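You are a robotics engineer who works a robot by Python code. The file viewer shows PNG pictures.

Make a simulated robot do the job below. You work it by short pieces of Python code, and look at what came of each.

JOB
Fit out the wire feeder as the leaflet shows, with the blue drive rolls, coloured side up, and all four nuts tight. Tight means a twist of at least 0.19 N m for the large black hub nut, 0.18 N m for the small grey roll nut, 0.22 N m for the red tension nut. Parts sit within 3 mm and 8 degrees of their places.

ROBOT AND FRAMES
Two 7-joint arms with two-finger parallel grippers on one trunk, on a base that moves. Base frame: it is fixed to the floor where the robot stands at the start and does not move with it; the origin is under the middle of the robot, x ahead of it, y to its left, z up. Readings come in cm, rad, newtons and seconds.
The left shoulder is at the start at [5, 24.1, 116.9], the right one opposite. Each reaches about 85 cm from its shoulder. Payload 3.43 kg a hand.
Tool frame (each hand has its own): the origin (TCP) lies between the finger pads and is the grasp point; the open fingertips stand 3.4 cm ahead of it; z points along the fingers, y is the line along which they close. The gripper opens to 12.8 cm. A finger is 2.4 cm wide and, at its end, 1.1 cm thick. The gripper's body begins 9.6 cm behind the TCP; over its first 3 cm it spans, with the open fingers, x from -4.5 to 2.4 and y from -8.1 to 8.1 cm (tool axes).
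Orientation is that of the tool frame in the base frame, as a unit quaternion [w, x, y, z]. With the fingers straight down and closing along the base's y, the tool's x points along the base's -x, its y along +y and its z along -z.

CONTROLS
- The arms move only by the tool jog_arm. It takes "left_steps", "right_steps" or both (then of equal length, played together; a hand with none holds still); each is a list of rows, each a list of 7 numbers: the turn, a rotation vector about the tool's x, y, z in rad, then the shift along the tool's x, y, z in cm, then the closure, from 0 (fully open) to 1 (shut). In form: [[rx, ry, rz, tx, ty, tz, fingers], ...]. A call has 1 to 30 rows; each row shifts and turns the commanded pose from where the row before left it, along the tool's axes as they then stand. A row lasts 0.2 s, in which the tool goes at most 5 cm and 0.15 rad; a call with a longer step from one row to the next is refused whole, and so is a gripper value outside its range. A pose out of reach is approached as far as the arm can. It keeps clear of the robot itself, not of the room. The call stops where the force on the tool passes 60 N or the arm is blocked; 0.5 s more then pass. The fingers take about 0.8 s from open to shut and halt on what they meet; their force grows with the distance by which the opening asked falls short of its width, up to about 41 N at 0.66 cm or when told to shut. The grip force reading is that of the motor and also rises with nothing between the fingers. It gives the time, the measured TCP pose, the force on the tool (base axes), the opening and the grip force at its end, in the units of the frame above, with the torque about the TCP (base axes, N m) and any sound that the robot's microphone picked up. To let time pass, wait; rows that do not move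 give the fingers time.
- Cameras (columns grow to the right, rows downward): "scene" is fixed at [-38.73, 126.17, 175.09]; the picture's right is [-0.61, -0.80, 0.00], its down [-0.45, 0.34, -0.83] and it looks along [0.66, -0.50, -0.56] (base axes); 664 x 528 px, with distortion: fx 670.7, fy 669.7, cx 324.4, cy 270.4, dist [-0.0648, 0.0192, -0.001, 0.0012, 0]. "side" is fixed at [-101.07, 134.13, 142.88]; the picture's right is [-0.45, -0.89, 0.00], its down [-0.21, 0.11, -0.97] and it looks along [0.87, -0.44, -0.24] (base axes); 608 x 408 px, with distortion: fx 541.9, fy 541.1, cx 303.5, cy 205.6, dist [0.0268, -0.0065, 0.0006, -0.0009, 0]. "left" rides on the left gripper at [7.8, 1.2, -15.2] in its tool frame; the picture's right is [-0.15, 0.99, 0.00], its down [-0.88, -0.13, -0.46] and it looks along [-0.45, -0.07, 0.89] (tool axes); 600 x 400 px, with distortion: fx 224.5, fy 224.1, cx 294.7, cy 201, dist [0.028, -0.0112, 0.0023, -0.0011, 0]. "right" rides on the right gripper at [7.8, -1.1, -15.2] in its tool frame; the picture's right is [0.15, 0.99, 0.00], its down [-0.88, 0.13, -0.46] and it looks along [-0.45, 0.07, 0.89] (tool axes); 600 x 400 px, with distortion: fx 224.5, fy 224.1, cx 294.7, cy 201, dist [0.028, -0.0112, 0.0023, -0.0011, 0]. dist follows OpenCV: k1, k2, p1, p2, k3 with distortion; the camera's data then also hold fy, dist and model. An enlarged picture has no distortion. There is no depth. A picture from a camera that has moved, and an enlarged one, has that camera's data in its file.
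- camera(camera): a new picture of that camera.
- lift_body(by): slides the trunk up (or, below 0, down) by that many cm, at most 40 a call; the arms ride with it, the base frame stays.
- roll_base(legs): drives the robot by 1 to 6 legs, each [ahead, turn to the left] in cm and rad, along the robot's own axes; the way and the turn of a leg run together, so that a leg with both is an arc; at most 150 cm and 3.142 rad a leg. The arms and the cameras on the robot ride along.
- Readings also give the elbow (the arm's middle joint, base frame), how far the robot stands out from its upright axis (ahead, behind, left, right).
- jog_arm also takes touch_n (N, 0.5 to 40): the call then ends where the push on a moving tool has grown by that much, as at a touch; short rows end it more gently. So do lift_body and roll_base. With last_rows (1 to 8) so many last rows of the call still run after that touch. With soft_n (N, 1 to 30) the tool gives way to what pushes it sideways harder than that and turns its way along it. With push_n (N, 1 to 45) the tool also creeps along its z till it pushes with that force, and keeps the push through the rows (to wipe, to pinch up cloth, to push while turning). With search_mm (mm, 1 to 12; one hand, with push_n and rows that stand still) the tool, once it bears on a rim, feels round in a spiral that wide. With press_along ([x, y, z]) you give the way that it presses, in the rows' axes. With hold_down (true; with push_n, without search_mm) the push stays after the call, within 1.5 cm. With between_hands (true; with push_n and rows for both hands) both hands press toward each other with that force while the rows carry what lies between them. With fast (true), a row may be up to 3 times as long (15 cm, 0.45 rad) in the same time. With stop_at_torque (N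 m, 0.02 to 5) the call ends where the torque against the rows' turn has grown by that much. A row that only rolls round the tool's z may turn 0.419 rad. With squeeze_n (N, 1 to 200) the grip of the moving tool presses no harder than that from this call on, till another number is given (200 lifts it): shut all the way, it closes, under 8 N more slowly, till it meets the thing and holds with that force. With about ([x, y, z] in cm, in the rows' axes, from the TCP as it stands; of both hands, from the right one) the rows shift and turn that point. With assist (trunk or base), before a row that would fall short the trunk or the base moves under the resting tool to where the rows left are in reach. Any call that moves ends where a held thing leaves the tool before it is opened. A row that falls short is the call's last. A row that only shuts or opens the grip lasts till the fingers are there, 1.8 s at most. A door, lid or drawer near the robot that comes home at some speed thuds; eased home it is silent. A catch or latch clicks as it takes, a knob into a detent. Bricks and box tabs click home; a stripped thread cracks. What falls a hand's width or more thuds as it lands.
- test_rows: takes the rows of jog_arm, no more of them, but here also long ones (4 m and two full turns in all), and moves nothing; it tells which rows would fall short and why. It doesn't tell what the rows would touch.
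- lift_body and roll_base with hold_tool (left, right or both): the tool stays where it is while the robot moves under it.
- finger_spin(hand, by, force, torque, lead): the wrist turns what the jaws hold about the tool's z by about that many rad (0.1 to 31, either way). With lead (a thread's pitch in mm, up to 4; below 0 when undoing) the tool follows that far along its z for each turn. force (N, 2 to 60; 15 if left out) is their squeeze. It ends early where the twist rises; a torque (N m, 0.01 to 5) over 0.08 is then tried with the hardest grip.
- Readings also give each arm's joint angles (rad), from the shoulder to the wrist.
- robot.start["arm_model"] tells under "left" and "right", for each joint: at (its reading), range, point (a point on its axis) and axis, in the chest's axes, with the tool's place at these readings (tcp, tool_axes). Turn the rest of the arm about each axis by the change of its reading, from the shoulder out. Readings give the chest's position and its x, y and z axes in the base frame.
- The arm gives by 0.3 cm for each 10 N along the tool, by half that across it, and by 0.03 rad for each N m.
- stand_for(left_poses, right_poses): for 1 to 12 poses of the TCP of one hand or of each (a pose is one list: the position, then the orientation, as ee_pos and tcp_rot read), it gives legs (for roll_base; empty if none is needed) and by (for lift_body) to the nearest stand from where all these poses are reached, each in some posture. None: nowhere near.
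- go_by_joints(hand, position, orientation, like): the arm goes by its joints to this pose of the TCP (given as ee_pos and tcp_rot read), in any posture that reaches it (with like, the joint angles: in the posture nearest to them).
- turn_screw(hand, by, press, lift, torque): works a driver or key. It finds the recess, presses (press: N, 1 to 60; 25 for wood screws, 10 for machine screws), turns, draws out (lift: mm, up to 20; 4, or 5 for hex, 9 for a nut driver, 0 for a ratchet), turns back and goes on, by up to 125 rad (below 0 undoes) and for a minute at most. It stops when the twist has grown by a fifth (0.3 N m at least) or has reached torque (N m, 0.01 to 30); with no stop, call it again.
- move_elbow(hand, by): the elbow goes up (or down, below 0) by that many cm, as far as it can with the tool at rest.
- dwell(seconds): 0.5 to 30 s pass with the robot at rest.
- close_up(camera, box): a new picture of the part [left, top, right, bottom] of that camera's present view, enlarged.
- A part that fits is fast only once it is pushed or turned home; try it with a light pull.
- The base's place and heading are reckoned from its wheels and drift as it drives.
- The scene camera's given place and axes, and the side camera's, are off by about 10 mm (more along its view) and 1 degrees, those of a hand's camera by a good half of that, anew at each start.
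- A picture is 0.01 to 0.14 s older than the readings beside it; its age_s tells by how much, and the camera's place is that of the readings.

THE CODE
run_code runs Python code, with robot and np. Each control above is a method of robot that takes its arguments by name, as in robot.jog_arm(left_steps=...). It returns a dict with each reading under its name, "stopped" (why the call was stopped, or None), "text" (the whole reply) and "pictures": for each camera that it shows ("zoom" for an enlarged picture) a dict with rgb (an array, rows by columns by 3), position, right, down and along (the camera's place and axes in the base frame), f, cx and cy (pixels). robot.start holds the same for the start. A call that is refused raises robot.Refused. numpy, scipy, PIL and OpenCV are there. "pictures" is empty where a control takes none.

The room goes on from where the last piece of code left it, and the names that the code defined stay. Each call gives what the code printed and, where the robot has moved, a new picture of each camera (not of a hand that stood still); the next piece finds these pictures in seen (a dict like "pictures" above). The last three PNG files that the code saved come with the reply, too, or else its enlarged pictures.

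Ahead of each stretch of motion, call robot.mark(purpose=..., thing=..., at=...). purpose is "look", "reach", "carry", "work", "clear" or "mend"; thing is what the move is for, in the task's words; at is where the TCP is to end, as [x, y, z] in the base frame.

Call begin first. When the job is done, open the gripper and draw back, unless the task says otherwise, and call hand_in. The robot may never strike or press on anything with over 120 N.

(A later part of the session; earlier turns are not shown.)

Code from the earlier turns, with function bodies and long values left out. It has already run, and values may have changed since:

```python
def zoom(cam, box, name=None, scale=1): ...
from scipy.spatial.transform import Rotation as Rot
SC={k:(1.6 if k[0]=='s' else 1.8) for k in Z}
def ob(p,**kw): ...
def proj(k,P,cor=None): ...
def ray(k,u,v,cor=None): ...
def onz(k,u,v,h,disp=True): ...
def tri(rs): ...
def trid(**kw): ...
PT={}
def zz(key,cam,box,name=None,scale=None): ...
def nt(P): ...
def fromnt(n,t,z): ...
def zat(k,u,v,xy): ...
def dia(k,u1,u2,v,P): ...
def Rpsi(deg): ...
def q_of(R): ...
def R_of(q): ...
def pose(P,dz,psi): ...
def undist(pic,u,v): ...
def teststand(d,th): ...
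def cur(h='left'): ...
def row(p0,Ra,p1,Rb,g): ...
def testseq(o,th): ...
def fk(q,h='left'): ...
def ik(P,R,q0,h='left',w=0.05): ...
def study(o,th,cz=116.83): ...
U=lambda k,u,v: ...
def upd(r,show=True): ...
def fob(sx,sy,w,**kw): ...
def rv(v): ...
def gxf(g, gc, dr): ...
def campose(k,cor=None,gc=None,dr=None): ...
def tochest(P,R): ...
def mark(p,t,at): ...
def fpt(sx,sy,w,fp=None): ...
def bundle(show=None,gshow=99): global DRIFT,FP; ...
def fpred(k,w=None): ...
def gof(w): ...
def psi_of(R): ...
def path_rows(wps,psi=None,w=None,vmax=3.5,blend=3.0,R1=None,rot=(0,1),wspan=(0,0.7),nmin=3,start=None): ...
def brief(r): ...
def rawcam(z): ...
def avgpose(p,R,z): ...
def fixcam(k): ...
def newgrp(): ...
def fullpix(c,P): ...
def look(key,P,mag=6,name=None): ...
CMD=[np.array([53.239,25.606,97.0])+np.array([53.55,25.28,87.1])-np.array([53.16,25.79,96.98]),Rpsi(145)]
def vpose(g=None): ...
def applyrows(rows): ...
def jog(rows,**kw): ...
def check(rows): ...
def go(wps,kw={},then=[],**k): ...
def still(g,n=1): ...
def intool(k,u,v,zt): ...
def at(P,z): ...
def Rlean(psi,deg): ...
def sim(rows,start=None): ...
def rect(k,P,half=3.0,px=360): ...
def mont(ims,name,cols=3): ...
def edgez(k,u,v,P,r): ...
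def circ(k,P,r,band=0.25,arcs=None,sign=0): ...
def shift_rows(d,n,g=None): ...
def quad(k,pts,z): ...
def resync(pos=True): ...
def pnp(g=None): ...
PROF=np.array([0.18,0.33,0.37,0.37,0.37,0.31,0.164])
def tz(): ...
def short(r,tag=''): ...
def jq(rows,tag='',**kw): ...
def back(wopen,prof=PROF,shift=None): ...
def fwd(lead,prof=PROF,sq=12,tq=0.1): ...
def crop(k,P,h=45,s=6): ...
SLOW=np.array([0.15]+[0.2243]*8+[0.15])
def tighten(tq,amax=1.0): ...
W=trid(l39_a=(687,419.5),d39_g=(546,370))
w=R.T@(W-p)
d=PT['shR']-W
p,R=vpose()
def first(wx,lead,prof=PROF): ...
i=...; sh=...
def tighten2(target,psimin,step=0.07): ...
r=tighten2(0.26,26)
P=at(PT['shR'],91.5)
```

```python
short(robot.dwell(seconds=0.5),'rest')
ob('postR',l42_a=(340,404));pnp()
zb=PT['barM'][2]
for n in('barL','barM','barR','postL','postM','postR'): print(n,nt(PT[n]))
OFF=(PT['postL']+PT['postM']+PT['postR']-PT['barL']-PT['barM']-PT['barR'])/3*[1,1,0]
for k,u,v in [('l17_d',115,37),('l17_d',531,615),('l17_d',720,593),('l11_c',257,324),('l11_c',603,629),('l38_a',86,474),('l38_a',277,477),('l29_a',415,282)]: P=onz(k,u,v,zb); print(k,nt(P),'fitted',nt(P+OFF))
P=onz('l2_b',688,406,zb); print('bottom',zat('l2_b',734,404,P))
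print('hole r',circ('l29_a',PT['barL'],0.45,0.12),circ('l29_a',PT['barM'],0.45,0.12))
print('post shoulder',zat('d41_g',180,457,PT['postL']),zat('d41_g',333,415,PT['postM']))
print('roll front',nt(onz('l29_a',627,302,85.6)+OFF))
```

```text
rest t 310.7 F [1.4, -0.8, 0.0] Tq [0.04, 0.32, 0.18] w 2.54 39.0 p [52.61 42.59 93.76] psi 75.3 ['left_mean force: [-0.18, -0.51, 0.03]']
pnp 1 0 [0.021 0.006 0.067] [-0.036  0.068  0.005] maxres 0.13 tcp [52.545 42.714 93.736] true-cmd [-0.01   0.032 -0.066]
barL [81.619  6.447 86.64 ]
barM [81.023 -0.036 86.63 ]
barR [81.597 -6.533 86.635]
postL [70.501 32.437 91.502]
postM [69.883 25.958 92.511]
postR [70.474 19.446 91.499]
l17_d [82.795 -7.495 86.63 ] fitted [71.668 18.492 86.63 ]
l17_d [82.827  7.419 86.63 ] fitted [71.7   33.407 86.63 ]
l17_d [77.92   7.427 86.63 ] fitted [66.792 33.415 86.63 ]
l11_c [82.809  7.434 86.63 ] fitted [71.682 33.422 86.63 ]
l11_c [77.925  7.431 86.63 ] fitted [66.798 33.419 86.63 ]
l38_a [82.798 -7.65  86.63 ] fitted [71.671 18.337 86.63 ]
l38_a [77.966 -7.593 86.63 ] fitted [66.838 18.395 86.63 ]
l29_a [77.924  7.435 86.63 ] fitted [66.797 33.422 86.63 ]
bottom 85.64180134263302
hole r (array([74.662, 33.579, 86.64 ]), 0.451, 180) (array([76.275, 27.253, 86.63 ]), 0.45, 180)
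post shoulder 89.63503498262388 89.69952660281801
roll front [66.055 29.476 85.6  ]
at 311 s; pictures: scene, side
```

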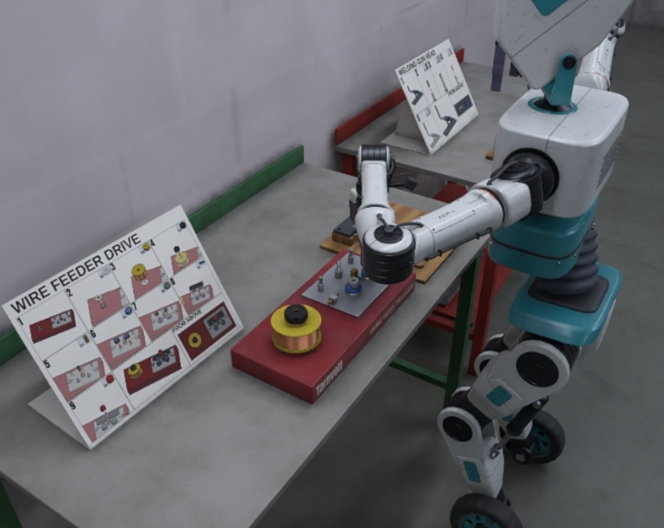

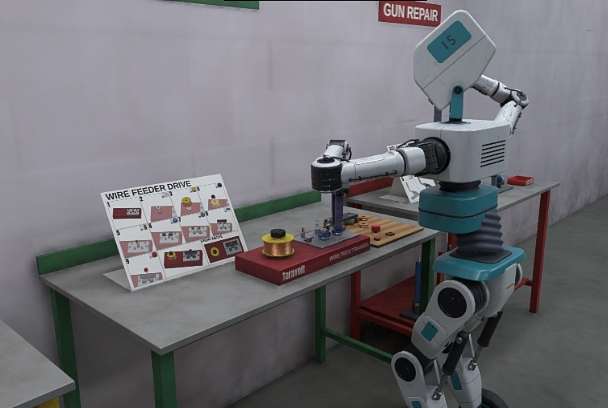

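```python
LOG=[]
for j in range(5):
    r=jq([[0,0,0.025,0,0,0,1.0]]*2,'tight',stop_at_torque=0.6); a=tz()
    short(robot.dwell(seconds=0.5),'rest '); b=tz(); LOG.append((a,b))
    if r['stopped'] or (len(LOG)>1 and np.mean(LOG[-2:])>=0.27 and min(a,b)>0.23): break
print(LOG)
newgrp();P=at(PT['shR'],91.5)
look('l43_a',P+[3,0,0],2.4,'a.png');look('l43_b',P,4,'b.png')
print((proj('l43_a',PT['postR'])+.5)*1.8)
```

```text
tight t 311.3 F [1.5, -1.0, 0.4] Tq [0.06, 0.09, 0.31] w 2.54 38.6 p [52.61 42.59 93.76] psi 72.7 []
rest  t 311.8 F [0.9, -0.8, 0.5] Tq [-0.03, -0.01, 0.13] w 2.54 38.2 p [52.62 42.59 93.76] psi 72.3 ['left_mean force: [0.01, -0.06, 0.09]']
tight t 312.5 F [-0.1, -0.2, 0.1] Tq [0.01, 0.13, 0.33] w 2.54 37.9 p [52.62 42.59 93.76] psi 69.9 []
rest  t 313.0 F [1.1, -0.3, 0.5] Tq [-0.07, 0.0, 0.15] w 2.54 38.5 p [52.62 42.59 93.76] psi 69.6 ['left_mean force: [0.33, -0.08, 0.1]']
tight t 313.7 F [-0.4, -0.2, 0.7] Tq [0.02, -0.05, 0.38] w 2.54 38.3 p [52.62 42.59 93.76] psi 67.3 []
rest  t 314.2 F [0.7, -0.8, 0.6] Tq [0.17, 0.29, 0.18] w 2.54 38.8 p [52.62 42.59 93.75] psi 66.9 ['left_mean force: [-0.22, -0.51, 0.12]']
tight t 314.8 F [1.1, -0.7, -0.8] Tq [0.02, 0.19, 0.36] w 2.54 38.3 p [52.62 42.6  93.75] psi 64.3 []
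rest  t 315.3 F [2.3, 0.0, 0.8] Tq [-0.07, 0.16, 0.18] w 2.54 38.7 p [52.62 42.6  93.75] psi 64.2 ['left_mean force: [0.01, -0.39, -0.09]']
tight t 315.9 F [0.7, -1.6, 0.6] Tq [0.13, 0.15, 0.38] w 2.54 38.2 p [52.62 42.6  93.75] psi 61.8 []
rest  t 316.4 F [0.0, -1.6, 0.5] Tq [0.21, 0.18, 0.27] w 2.54 38.5 p [52.62 42.6  93.75] psi 61.3 ['left_mean force: [-0.01, -0.83, -0.28]']
[(0.31, 0.13), (0.33, 0.15), (0.38, 0.18), (0.36, 0.18), (0.38, 0.27)]
g43 avg pose [52.553 42.644 93.74 ] cmd [52.555 42.682 93.802]
[369.217 441.874]
at 316 s; pictures: scene, left, side, a.png, b.png
```

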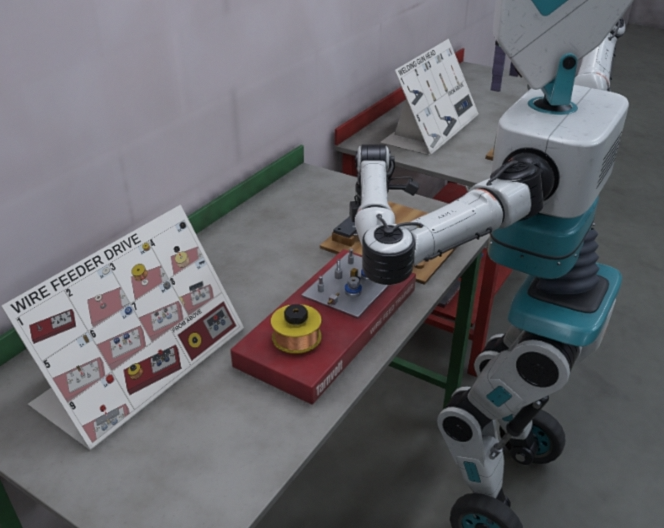

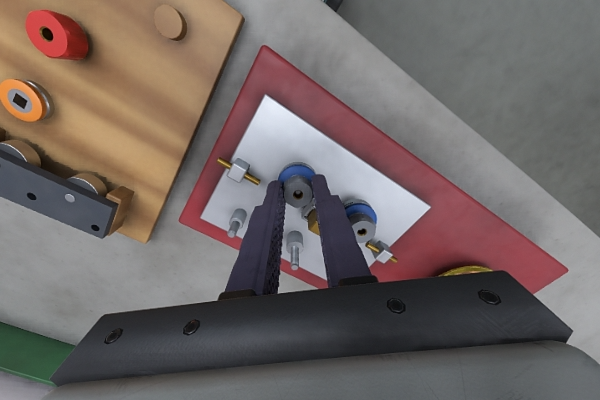

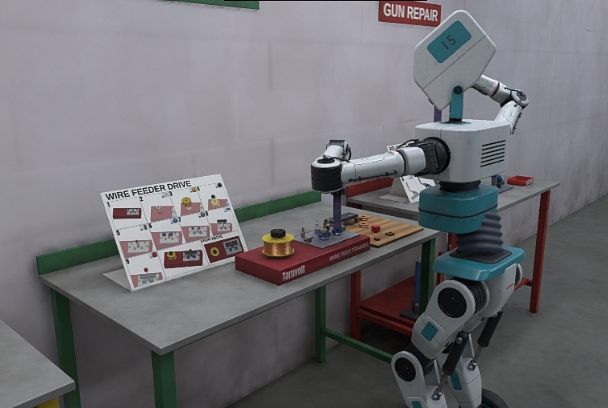

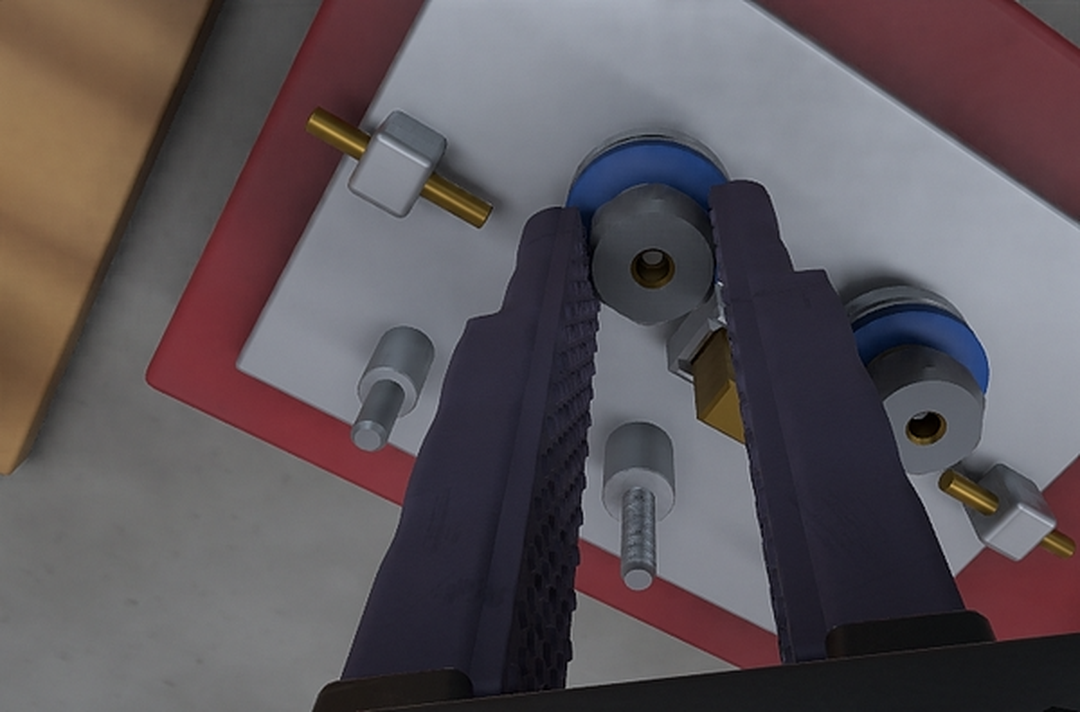

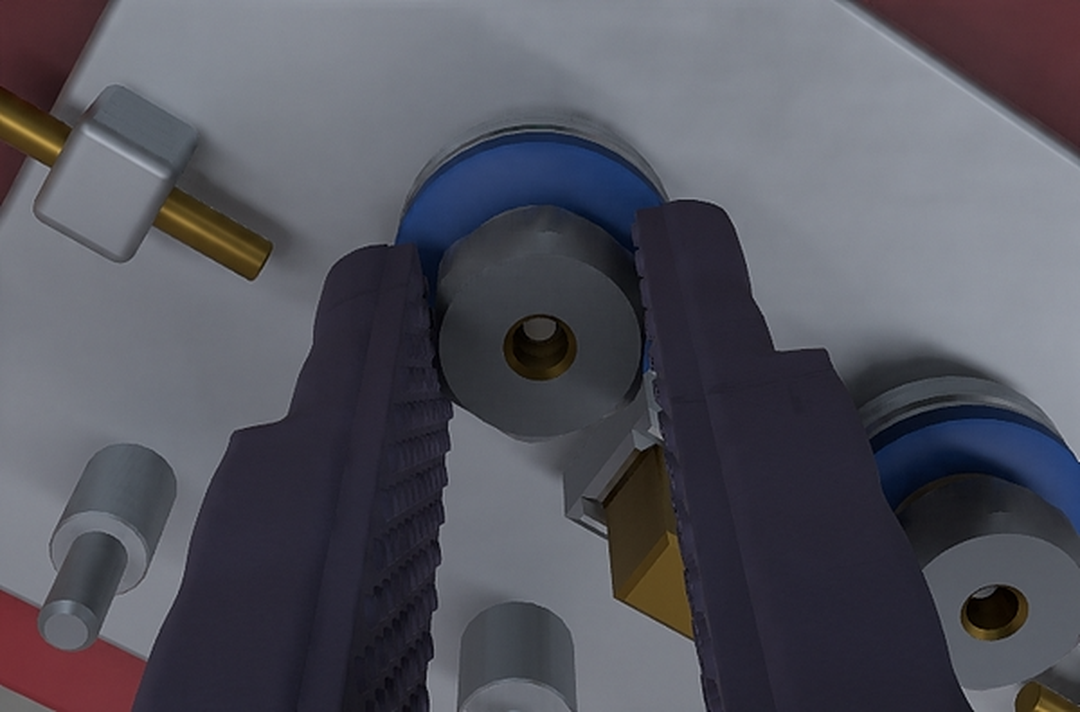

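```python
ob('postR',l43_a=(368,439.5));ob('postM',l43_a=(638,579));pnp()
CMD[0]=vpose()[0]+[0,0,0.0]
mark('clear','second grey roll nut',at(CMD[0],98))
jq(still(gof(3.6)),'open')
CMD[1]=cur()[1]
BG=fromnt(80.37,2.21,89.2)
tg=at(BG,92.0)
mark('reach','pressure bar',BG)
go([at(CMD[0],99.5),at(tg,97),tg],psi=109.7,w=6.4,wspan=(0.2,0.8),rot=(0.12,0.85),vmax=4.0,blend=2.5)
newgrp()
look('l44_a',PT['barM']+[-3,-2,0],1.9,'a.png');look('d44_p',PT['sock'],6,'b.png')
for n in('barL','barM','barR','or1'): print(n,(proj('l44_a',PT[n])+.5)*1.8)
```

```text
pnp 2 0 [ 0.129  0.017 -0.085] [-0.012  0.047  0.062] maxres 0.54 tcp [52.541 42.691 93.802] true-cmd [-0.014  0.009  0.   ]
open t 317.1 F [0.3, 0.2, -0.5] Tq [-0.03, 0.0, 0.0] w 3.63 0.0 p [52.62 42.6  93.75] psi 60.7 ['left_mean force: [-0.13, 0.06, -0.01]']
clock: 319.9; force: [0.2, -0.5, 1.0]; wrist_torque: [0.02, -0.01, 0.01]; gripper_width: 6.43; finger_force: 0.0; joint angles: [1.426, 0.349, -1.4, 1.456, -1.73, 1.672, -0.489]; left joints allow a turn about the tool's z of: [2.443, -3.491]; robot x, y, heading: [29.69, 4.95, 0.341]; chest position: [30.07, 5.11, 116.77]
   TCP [75.04 29.24 92.01] psi 109.63 lean mrad [7.9 4.2] stopped: None
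   meas-cmd [0.119 0.067 0.01 ] 12 rows
g44 avg pose [75.045 29.252 91.993] cmd [74.921 29.173 92.   ]
barL [432.536 614.143]
barM [415.854 408.539]
barR [343.755 142.498]
or1 [715.428 196.544]
at 320 s; pictures: scene, left, side, a.png, b.png
```

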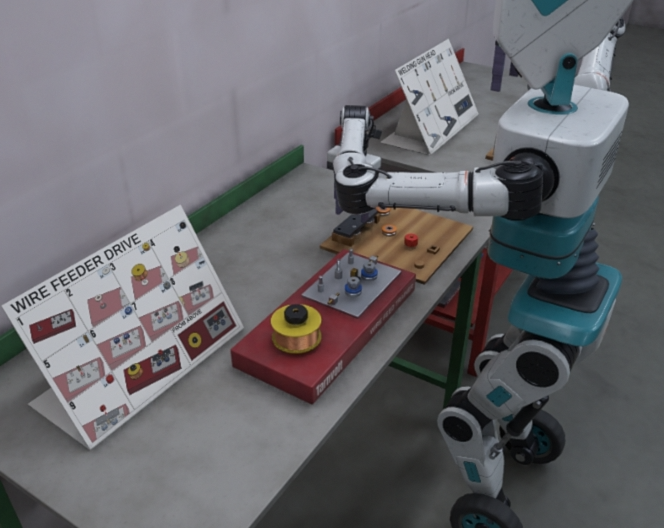

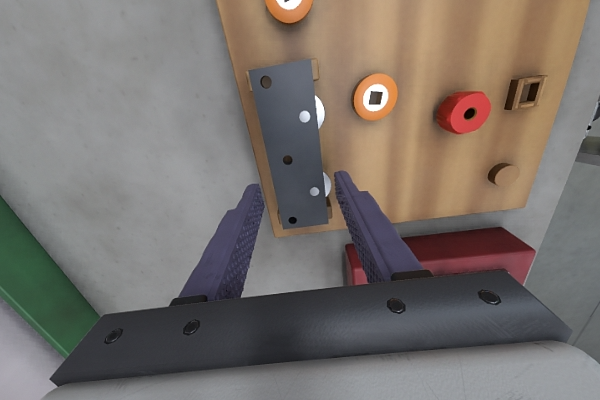

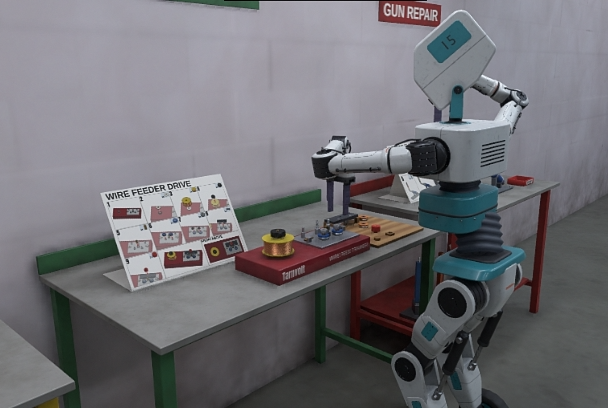

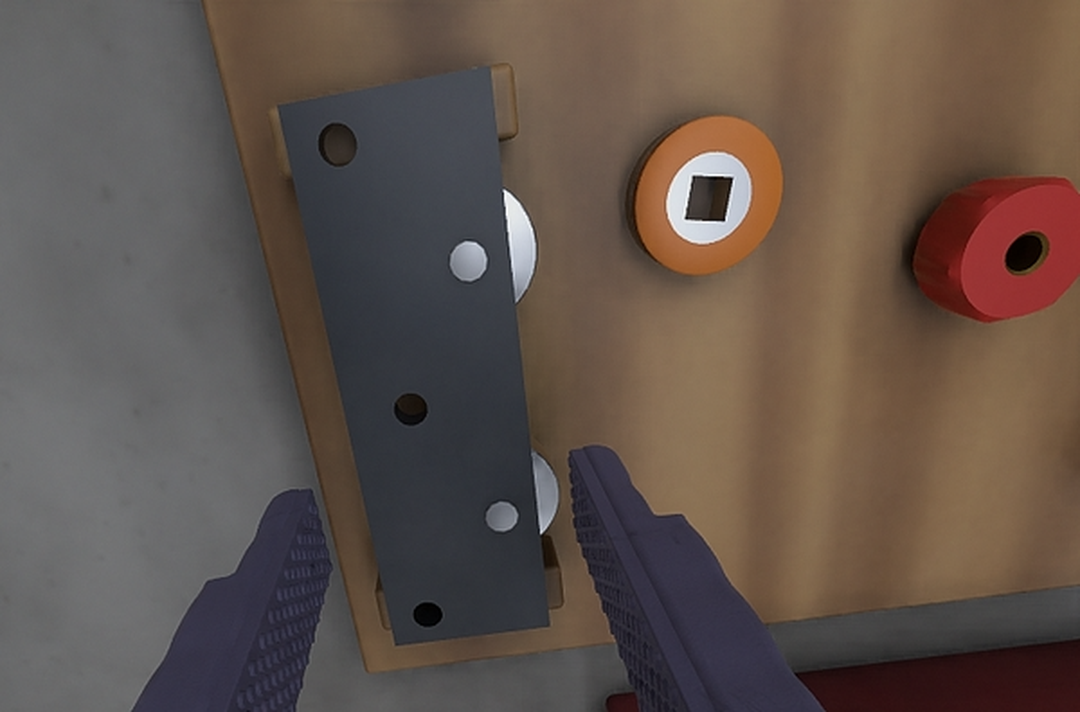

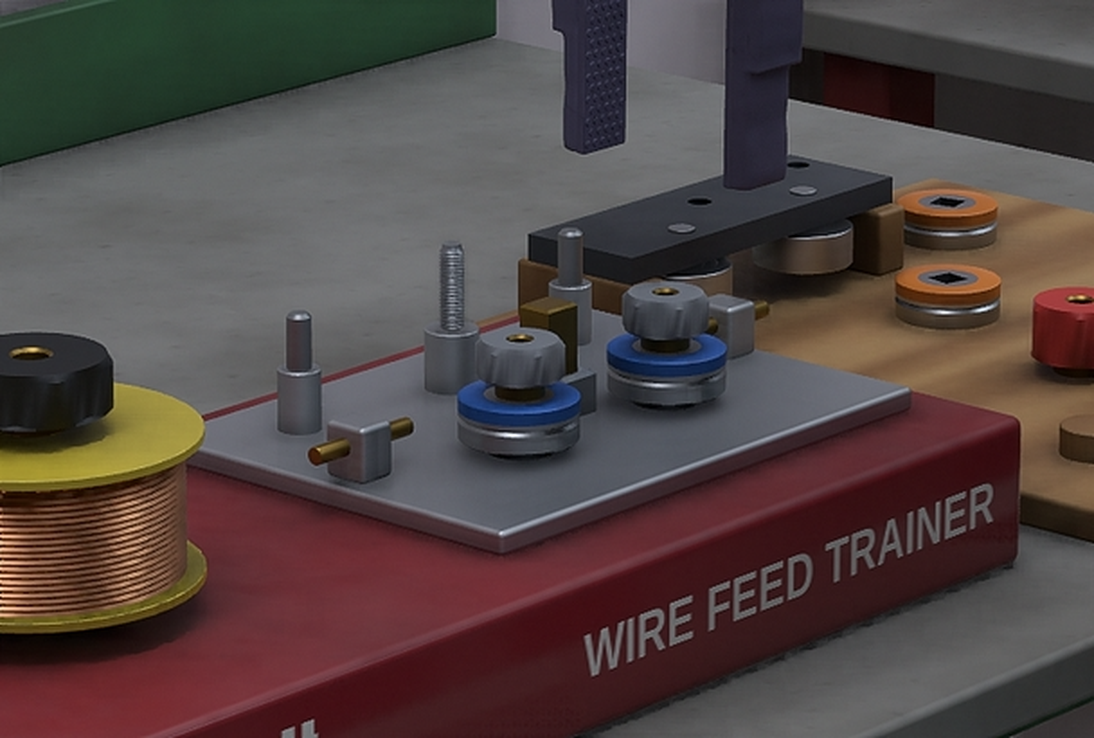

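```python
print('nut tops',zat('d44_p',519.5,338.5,PT['shL']),zat('d44_p',666,291.5,PT['shR']))
ob('barL',l44_a=(427.5,614.5));ob('barM',l44_a=(411,409));ob('barR',l44_a=(337.5,144.5));ob('or1',l44_a=(709,198));ob('red',l44_a=(1026.5,253));ob('rivR',l44_a=(468.5,261));ob('rivL',l44_a=(502,516.5));pnp()
p,R=vpose(); print(R[:,2]*1000,psi_of(R))
e=Rot.from_matrix(CMD[1].T@R).as_rotvec(); CMD[1]=CMD[1]@rv(e*0.7); CMD[0]=p.copy()
r=go([BG],psi=109.62,vmax=1.2,w=5.7,then=still(1),kw=dict(squeeze_n=200))
newgrp()
look('l45_a',PT['barM']+[-3,-2,0],1.8,'a.png');look('d45_p',PT['barM'],6,'b.png')
for n in('barL','barM','barR','or1'): print(n,(proj('l45_a',PT[n])+.5)*1.8)
```

```text
nut tops 91.34261068048383 91.34892047308692
pnp 7 0 [-0.196  0.298 -0.011] [-0.131 -0.063  0.051] maxres 0.57 tcp [74.914 29.189 92.044] true-cmd [-0.007  0.016  0.044]
[   7.082    5.85  -999.958] 109.66203182044605
clock: 321.7; force: [-0.3, -0.5, 0.1]; wrist_torque: [-0.01, -0.09, 0.04]; gripper_width: 4.85; finger_force: 40.8; joint angles: [1.381, 0.347, -1.422, 1.44, -1.758, 1.625, -0.503]; left joints allow a turn about the tool's z of: [2.443, -3.665]; robot x, y, heading: [29.69, 4.95, 0.341]; chest position: [30.07, 5.11, 116.77]
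   TCP [74.9  29.05 89.19] psi 109.7 lean mrad [ 3.3 -2.3] stopped: None
   meas-cmd [-0.021 -0.123 -0.01 ] 5 rows
g45 avg pose [74.97  29.109 89.217] cmd [74.921 29.173 89.2  ]
barL [425.139 623.492]
barM [406.258 411.556]
barR [325.847 127.902]
or1 [725.684 185.256]
at 322 s; pictures: scene, left, side, a.png, b.png
```

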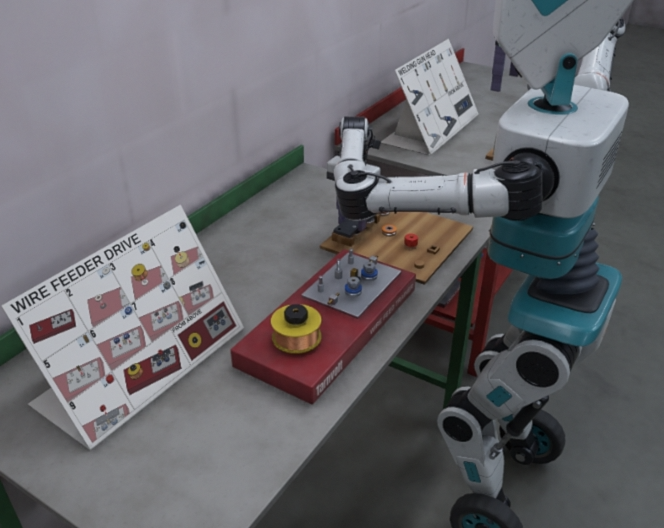

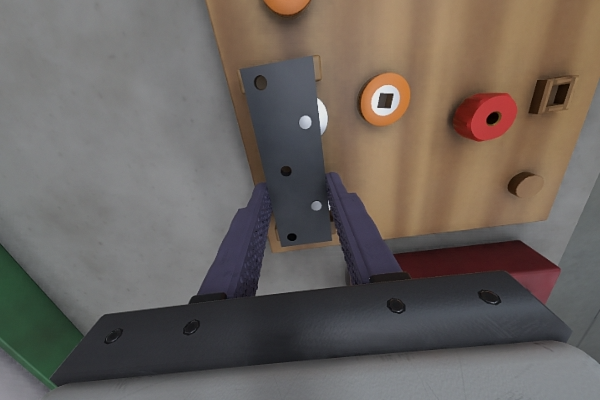

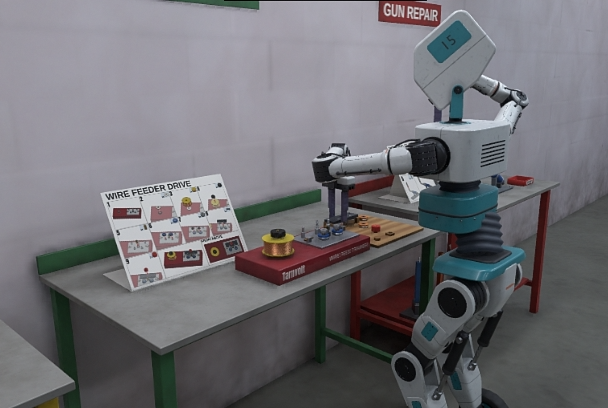

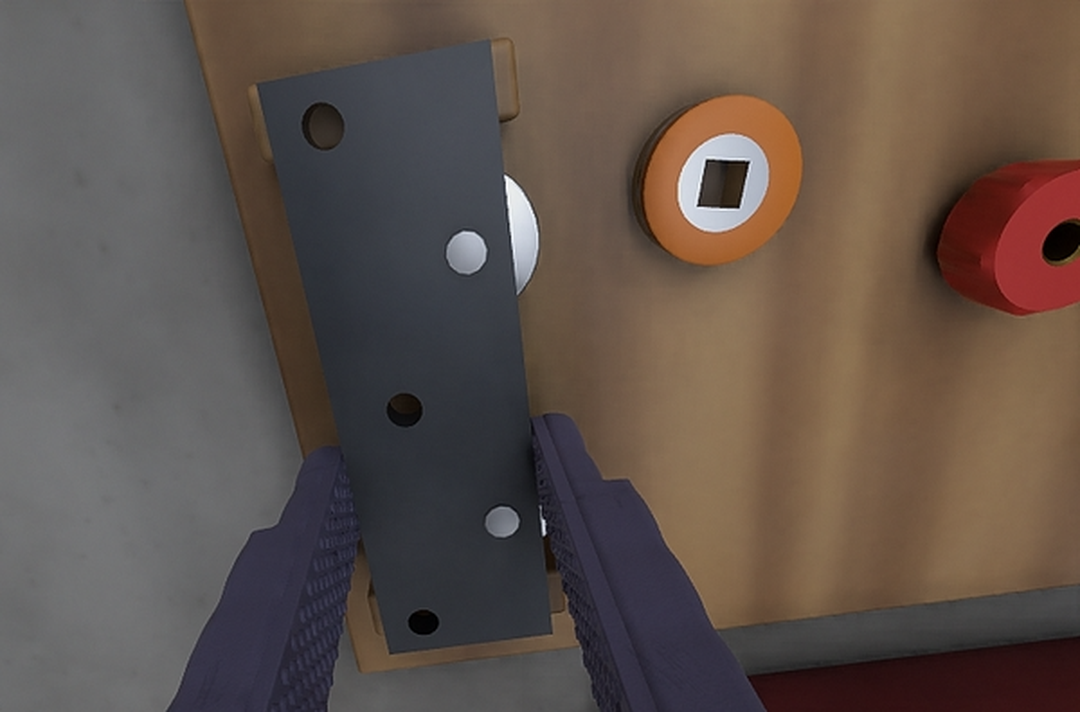

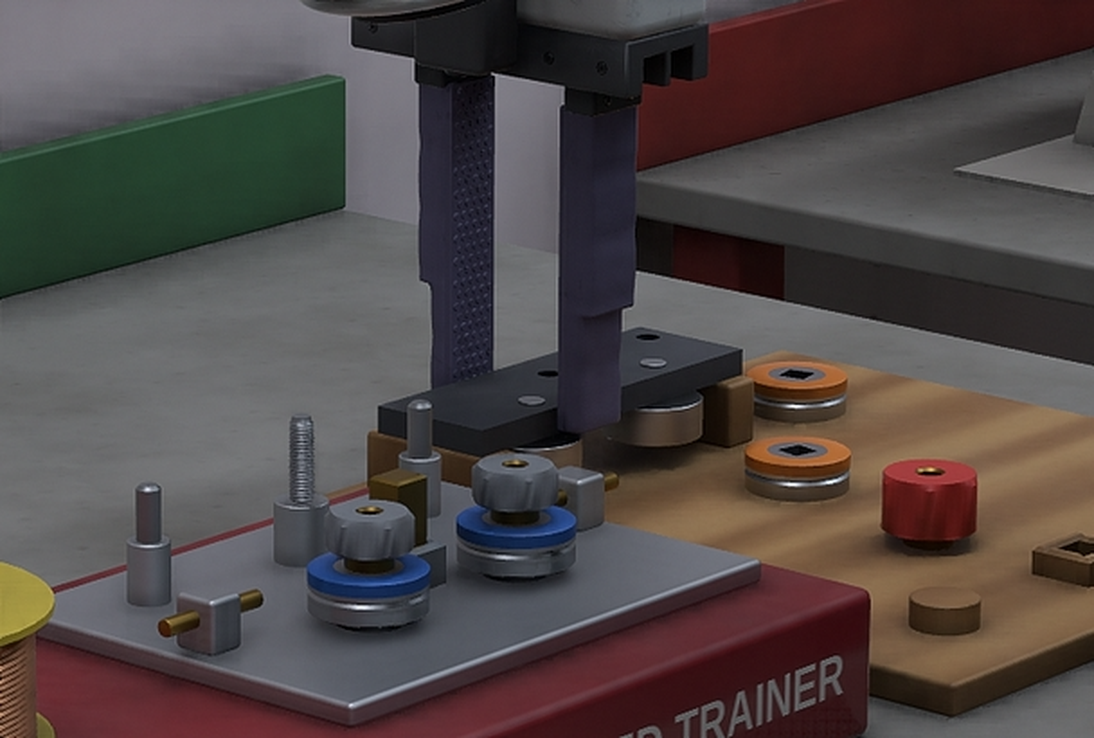

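```python
ob('or1',l45_a=(723,184));pnp();p,R=vpose()
HT={n:R.T@(onz('l45_a',u,v,PT['barM'][2])-p) for n,(u,v) in dict(L=(423.5,622),M=(404.5,410),R=(323,126)).items()}; print(HT)
Rt=Rpsi(109.6); tg=at(PT['postM']-Rt@HT['M'],96.7); print(nt(tg))
mark('carry','pressure bar',at(tg,93.25))
go([at(CMD[0],98),at(tg,100.3),tg],psi=109.6,vmax=3.2,blend=3)
newgrp();p,R=vpose();P=p+R@HT['M']
look('l46_a',P+[-1,-2,0],1.8,'a.png');look('s46_g',P,6,'b.png');look('d46_g',P,6,'c.png')
for k in('l46_a','s46_g','d46_g'):
    for n in HT: print(k,n,(proj(k,p+R@HT[n])+.5)*SC[k])
print((proj('l46_a',PT['postR'])+.5)*1.8)
```

```text
pnp 1 0 [-0.017  0.058 -0.084] [-0.061  0.014  0.022] maxres 0.14 tcp [74.909 29.122 89.239] true-cmd [-0.012 -0.051  0.039]
{'L': array([-4.285, -1.257,  2.6  ]), 'M': array([ 2.201, -0.666,  2.615]), 'R': array([ 8.703, -1.267,  2.631])}
[69.221 28.161 96.7  ]
clock: 325.5; force: [0.2, -0.3, -5.1]; wrist_torque: [0.09, 0.01, -0.02]; gripper_width: 4.85; finger_force: 40.7; joint angles: [1.449, 1.243, -1.309, 2.03, -1.543, 1.717, -0.792]; left joints allow a turn about the tool's z of: [2.094, -3.665]; robot x, y, heading: [29.69, 4.95, 0.341]; chest position: [30.08, 5.13, 116.74]
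   TCP [55.67 49.69 96.63] psi 109.54 lean mrad [1.2 1.6] stopped: None
   meas-cmd [-0.006 -0.157 -0.07 ] 17 rows
g46 avg pose [55.709 49.729 96.73 ] cmd [55.676 49.847 96.7  ]
l46_a L [505.395 637.897]
l46_a M [486.386 425.791]
l46_a R [404.845 141.65 ]
s46_g L [362.568 539.381]
s46_g M [534.218 414.802]
s46_g R [654.392 282.54 ]
d46_g L [390.139 404.51 ]
d46_g M [544.766 367.606]
d46_g R [665.1   325.972]
[420.098 148.497]
at 326 s; pictures: scene, left, side, a.png, b.png, c.png
```

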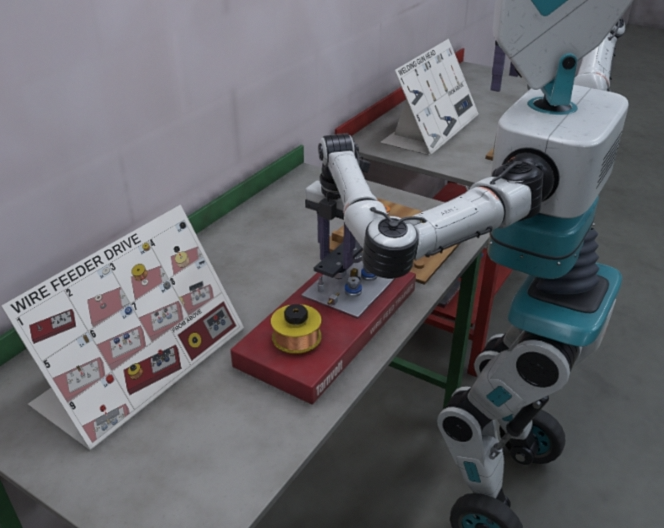

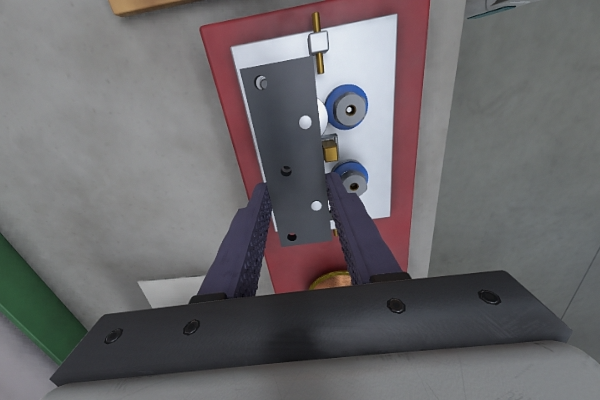

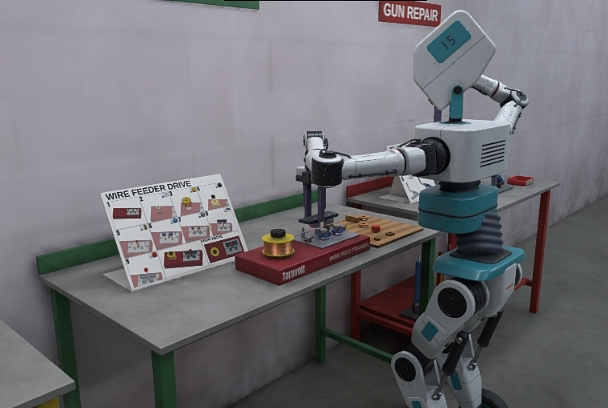

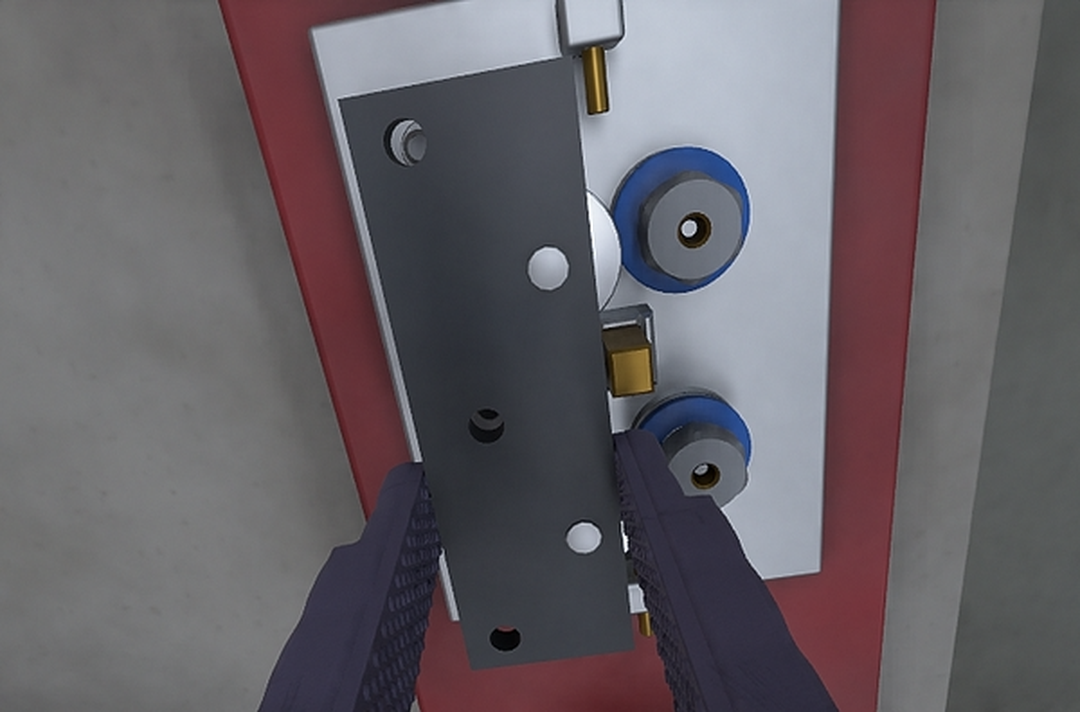

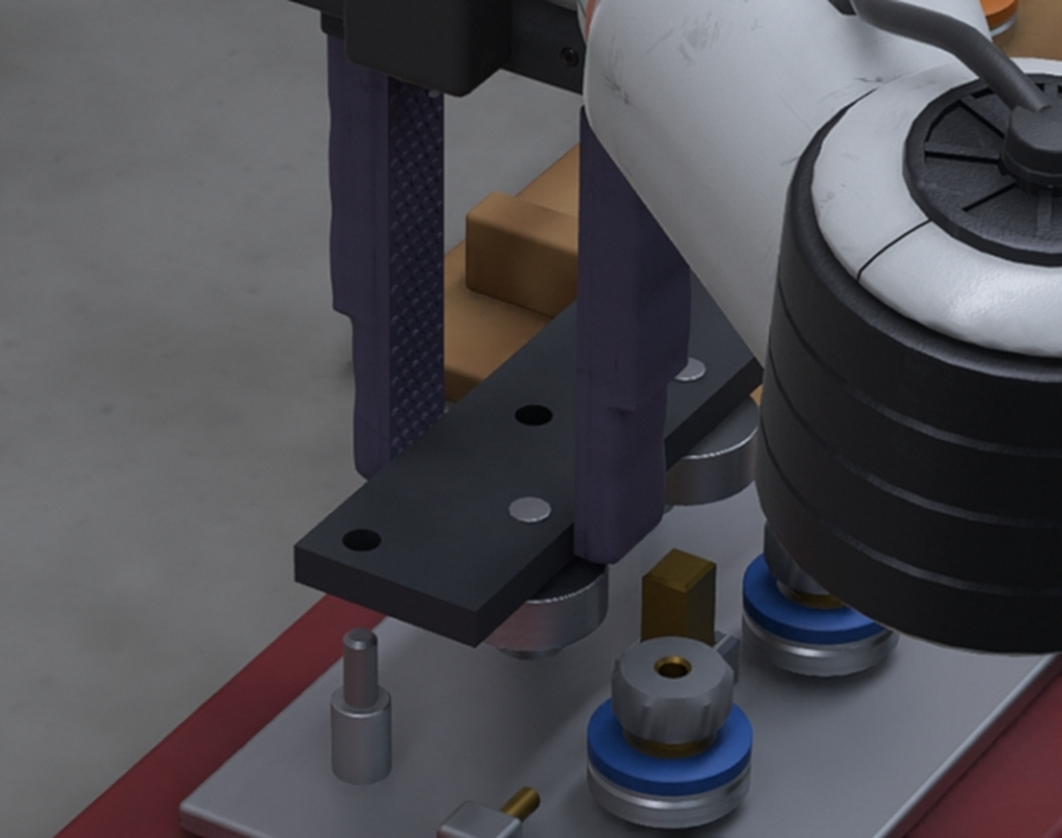

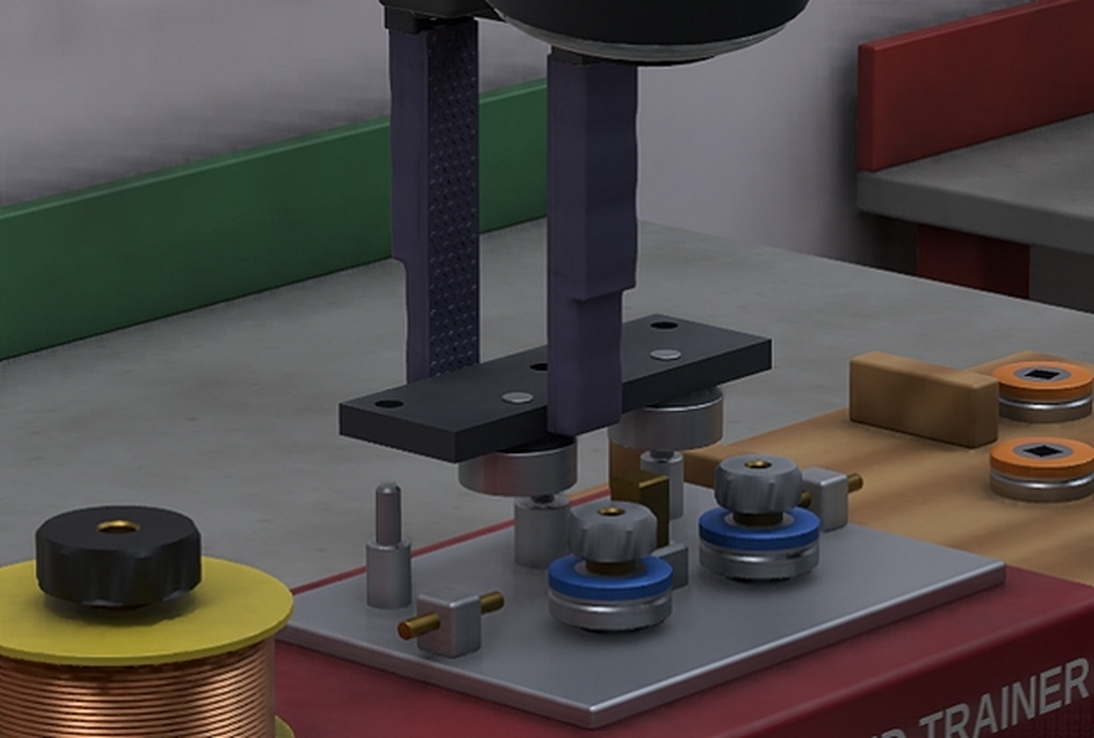

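```python
look('l46_b',(PT['postR']+PT['shR'])/2,4,'a.png')
for n in('postR','shR'): print(n,(proj('l46_b',PT[n])+.5)*1.8)
ob('shR',l46_a=(689,229));pnp()
HL=trid(l46_a=(505.5,638),s46_g=(361.5,539.5),d46_g=(389,404));HM=trid(l46_a=(486.5,426),s46_g=(533.5,414.5));HR=trid(l46_a=(405,142),d46_g=(664,325))
for H,n in((HL,'postL'),(HM,'postM'),(HR,'postR')): print(n,nt(H),nt(PT[n]-H))
```

```text
postR [227.744 259.345]
shR [826.879 439.732]
pnp 1 0 [ 0.005  0.018 -0.024] [-0.018  0.011  0.005] maxres 0.04 tcp [55.691 49.741 96.734] true-cmd [ 0.015 -0.106  0.034]
postL [70.487 32.355 94.15 ] [ 0.013  0.083 -2.648]
postM [69.87  25.861 94.134] [ 0.012  0.097 -1.623]
postR [70.453 19.371 94.132] [ 0.021  0.074 -2.633]
at 326 s; pictures: a.png
```

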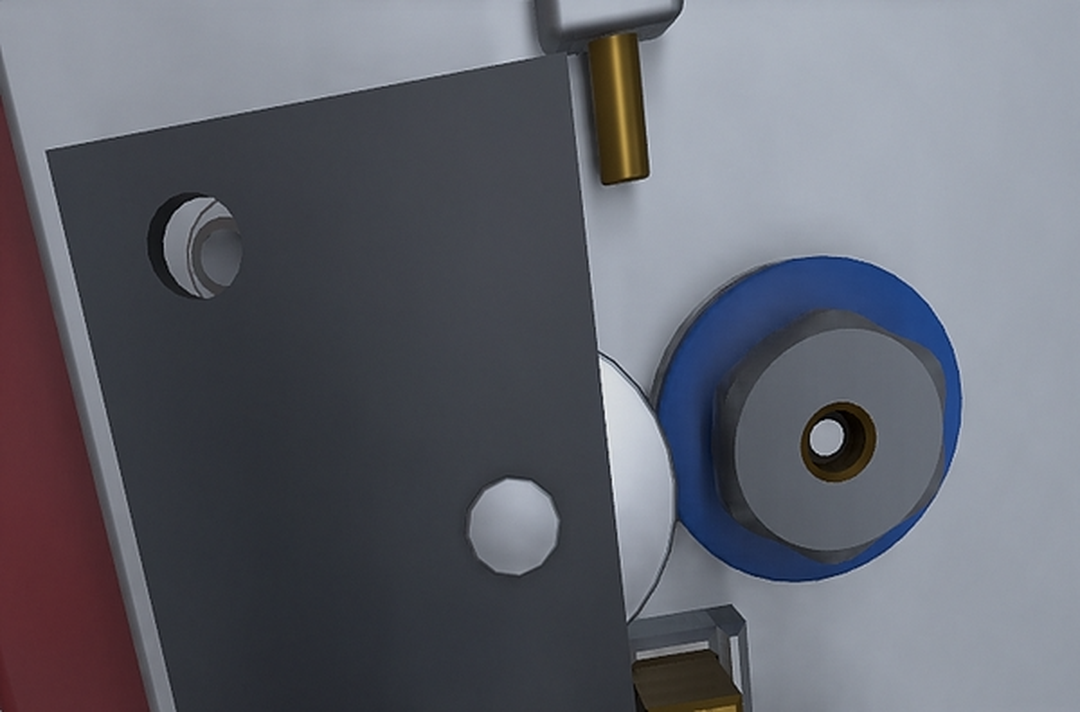

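```python
r=jog(shift_rows(fromnt(0.015,0.085,-0.3),2)+shift_rows([0,0,-3.45],20),touch_n=7)
newgrp();p,R=vpose();P=p+R@HT['M']
look('l47_a',P+[-1,-2,0],1.8,'a.png');look('s47_g',P,6,'b.png');look('d47_g',P,6,'c.png')
print(P)
```

```text
clock: 330.1; force: [-0.7, -0.4, 1.9]; wrist_torque: [0.02, 0.03, 0.06]; gripper_width: 4.85; finger_force: 41.1; joint angles: [1.375, 1.251, -1.34, 2.032, -1.604, 1.634, -0.805]; left joints allow a turn about the tool's z of: [2.094, -3.665]; robot x, y, heading: [29.68, 4.95, 0.341]; chest position: [30.05, 5.1, 116.75]
   TCP [55.65 49.87 93.35] psi 109.54 lean mrad [ 2.1 -3.9] stopped: None
   meas-cmd [-0.012 -0.062  0.4  ] 22 rows
g47 avg pose [55.724 49.887 93.258] cmd [55.662 49.932 92.95 ]
[57.094 48.029 90.651]
at 330 s; pictures: scene, left, side, a.png, b.png, c.png
```

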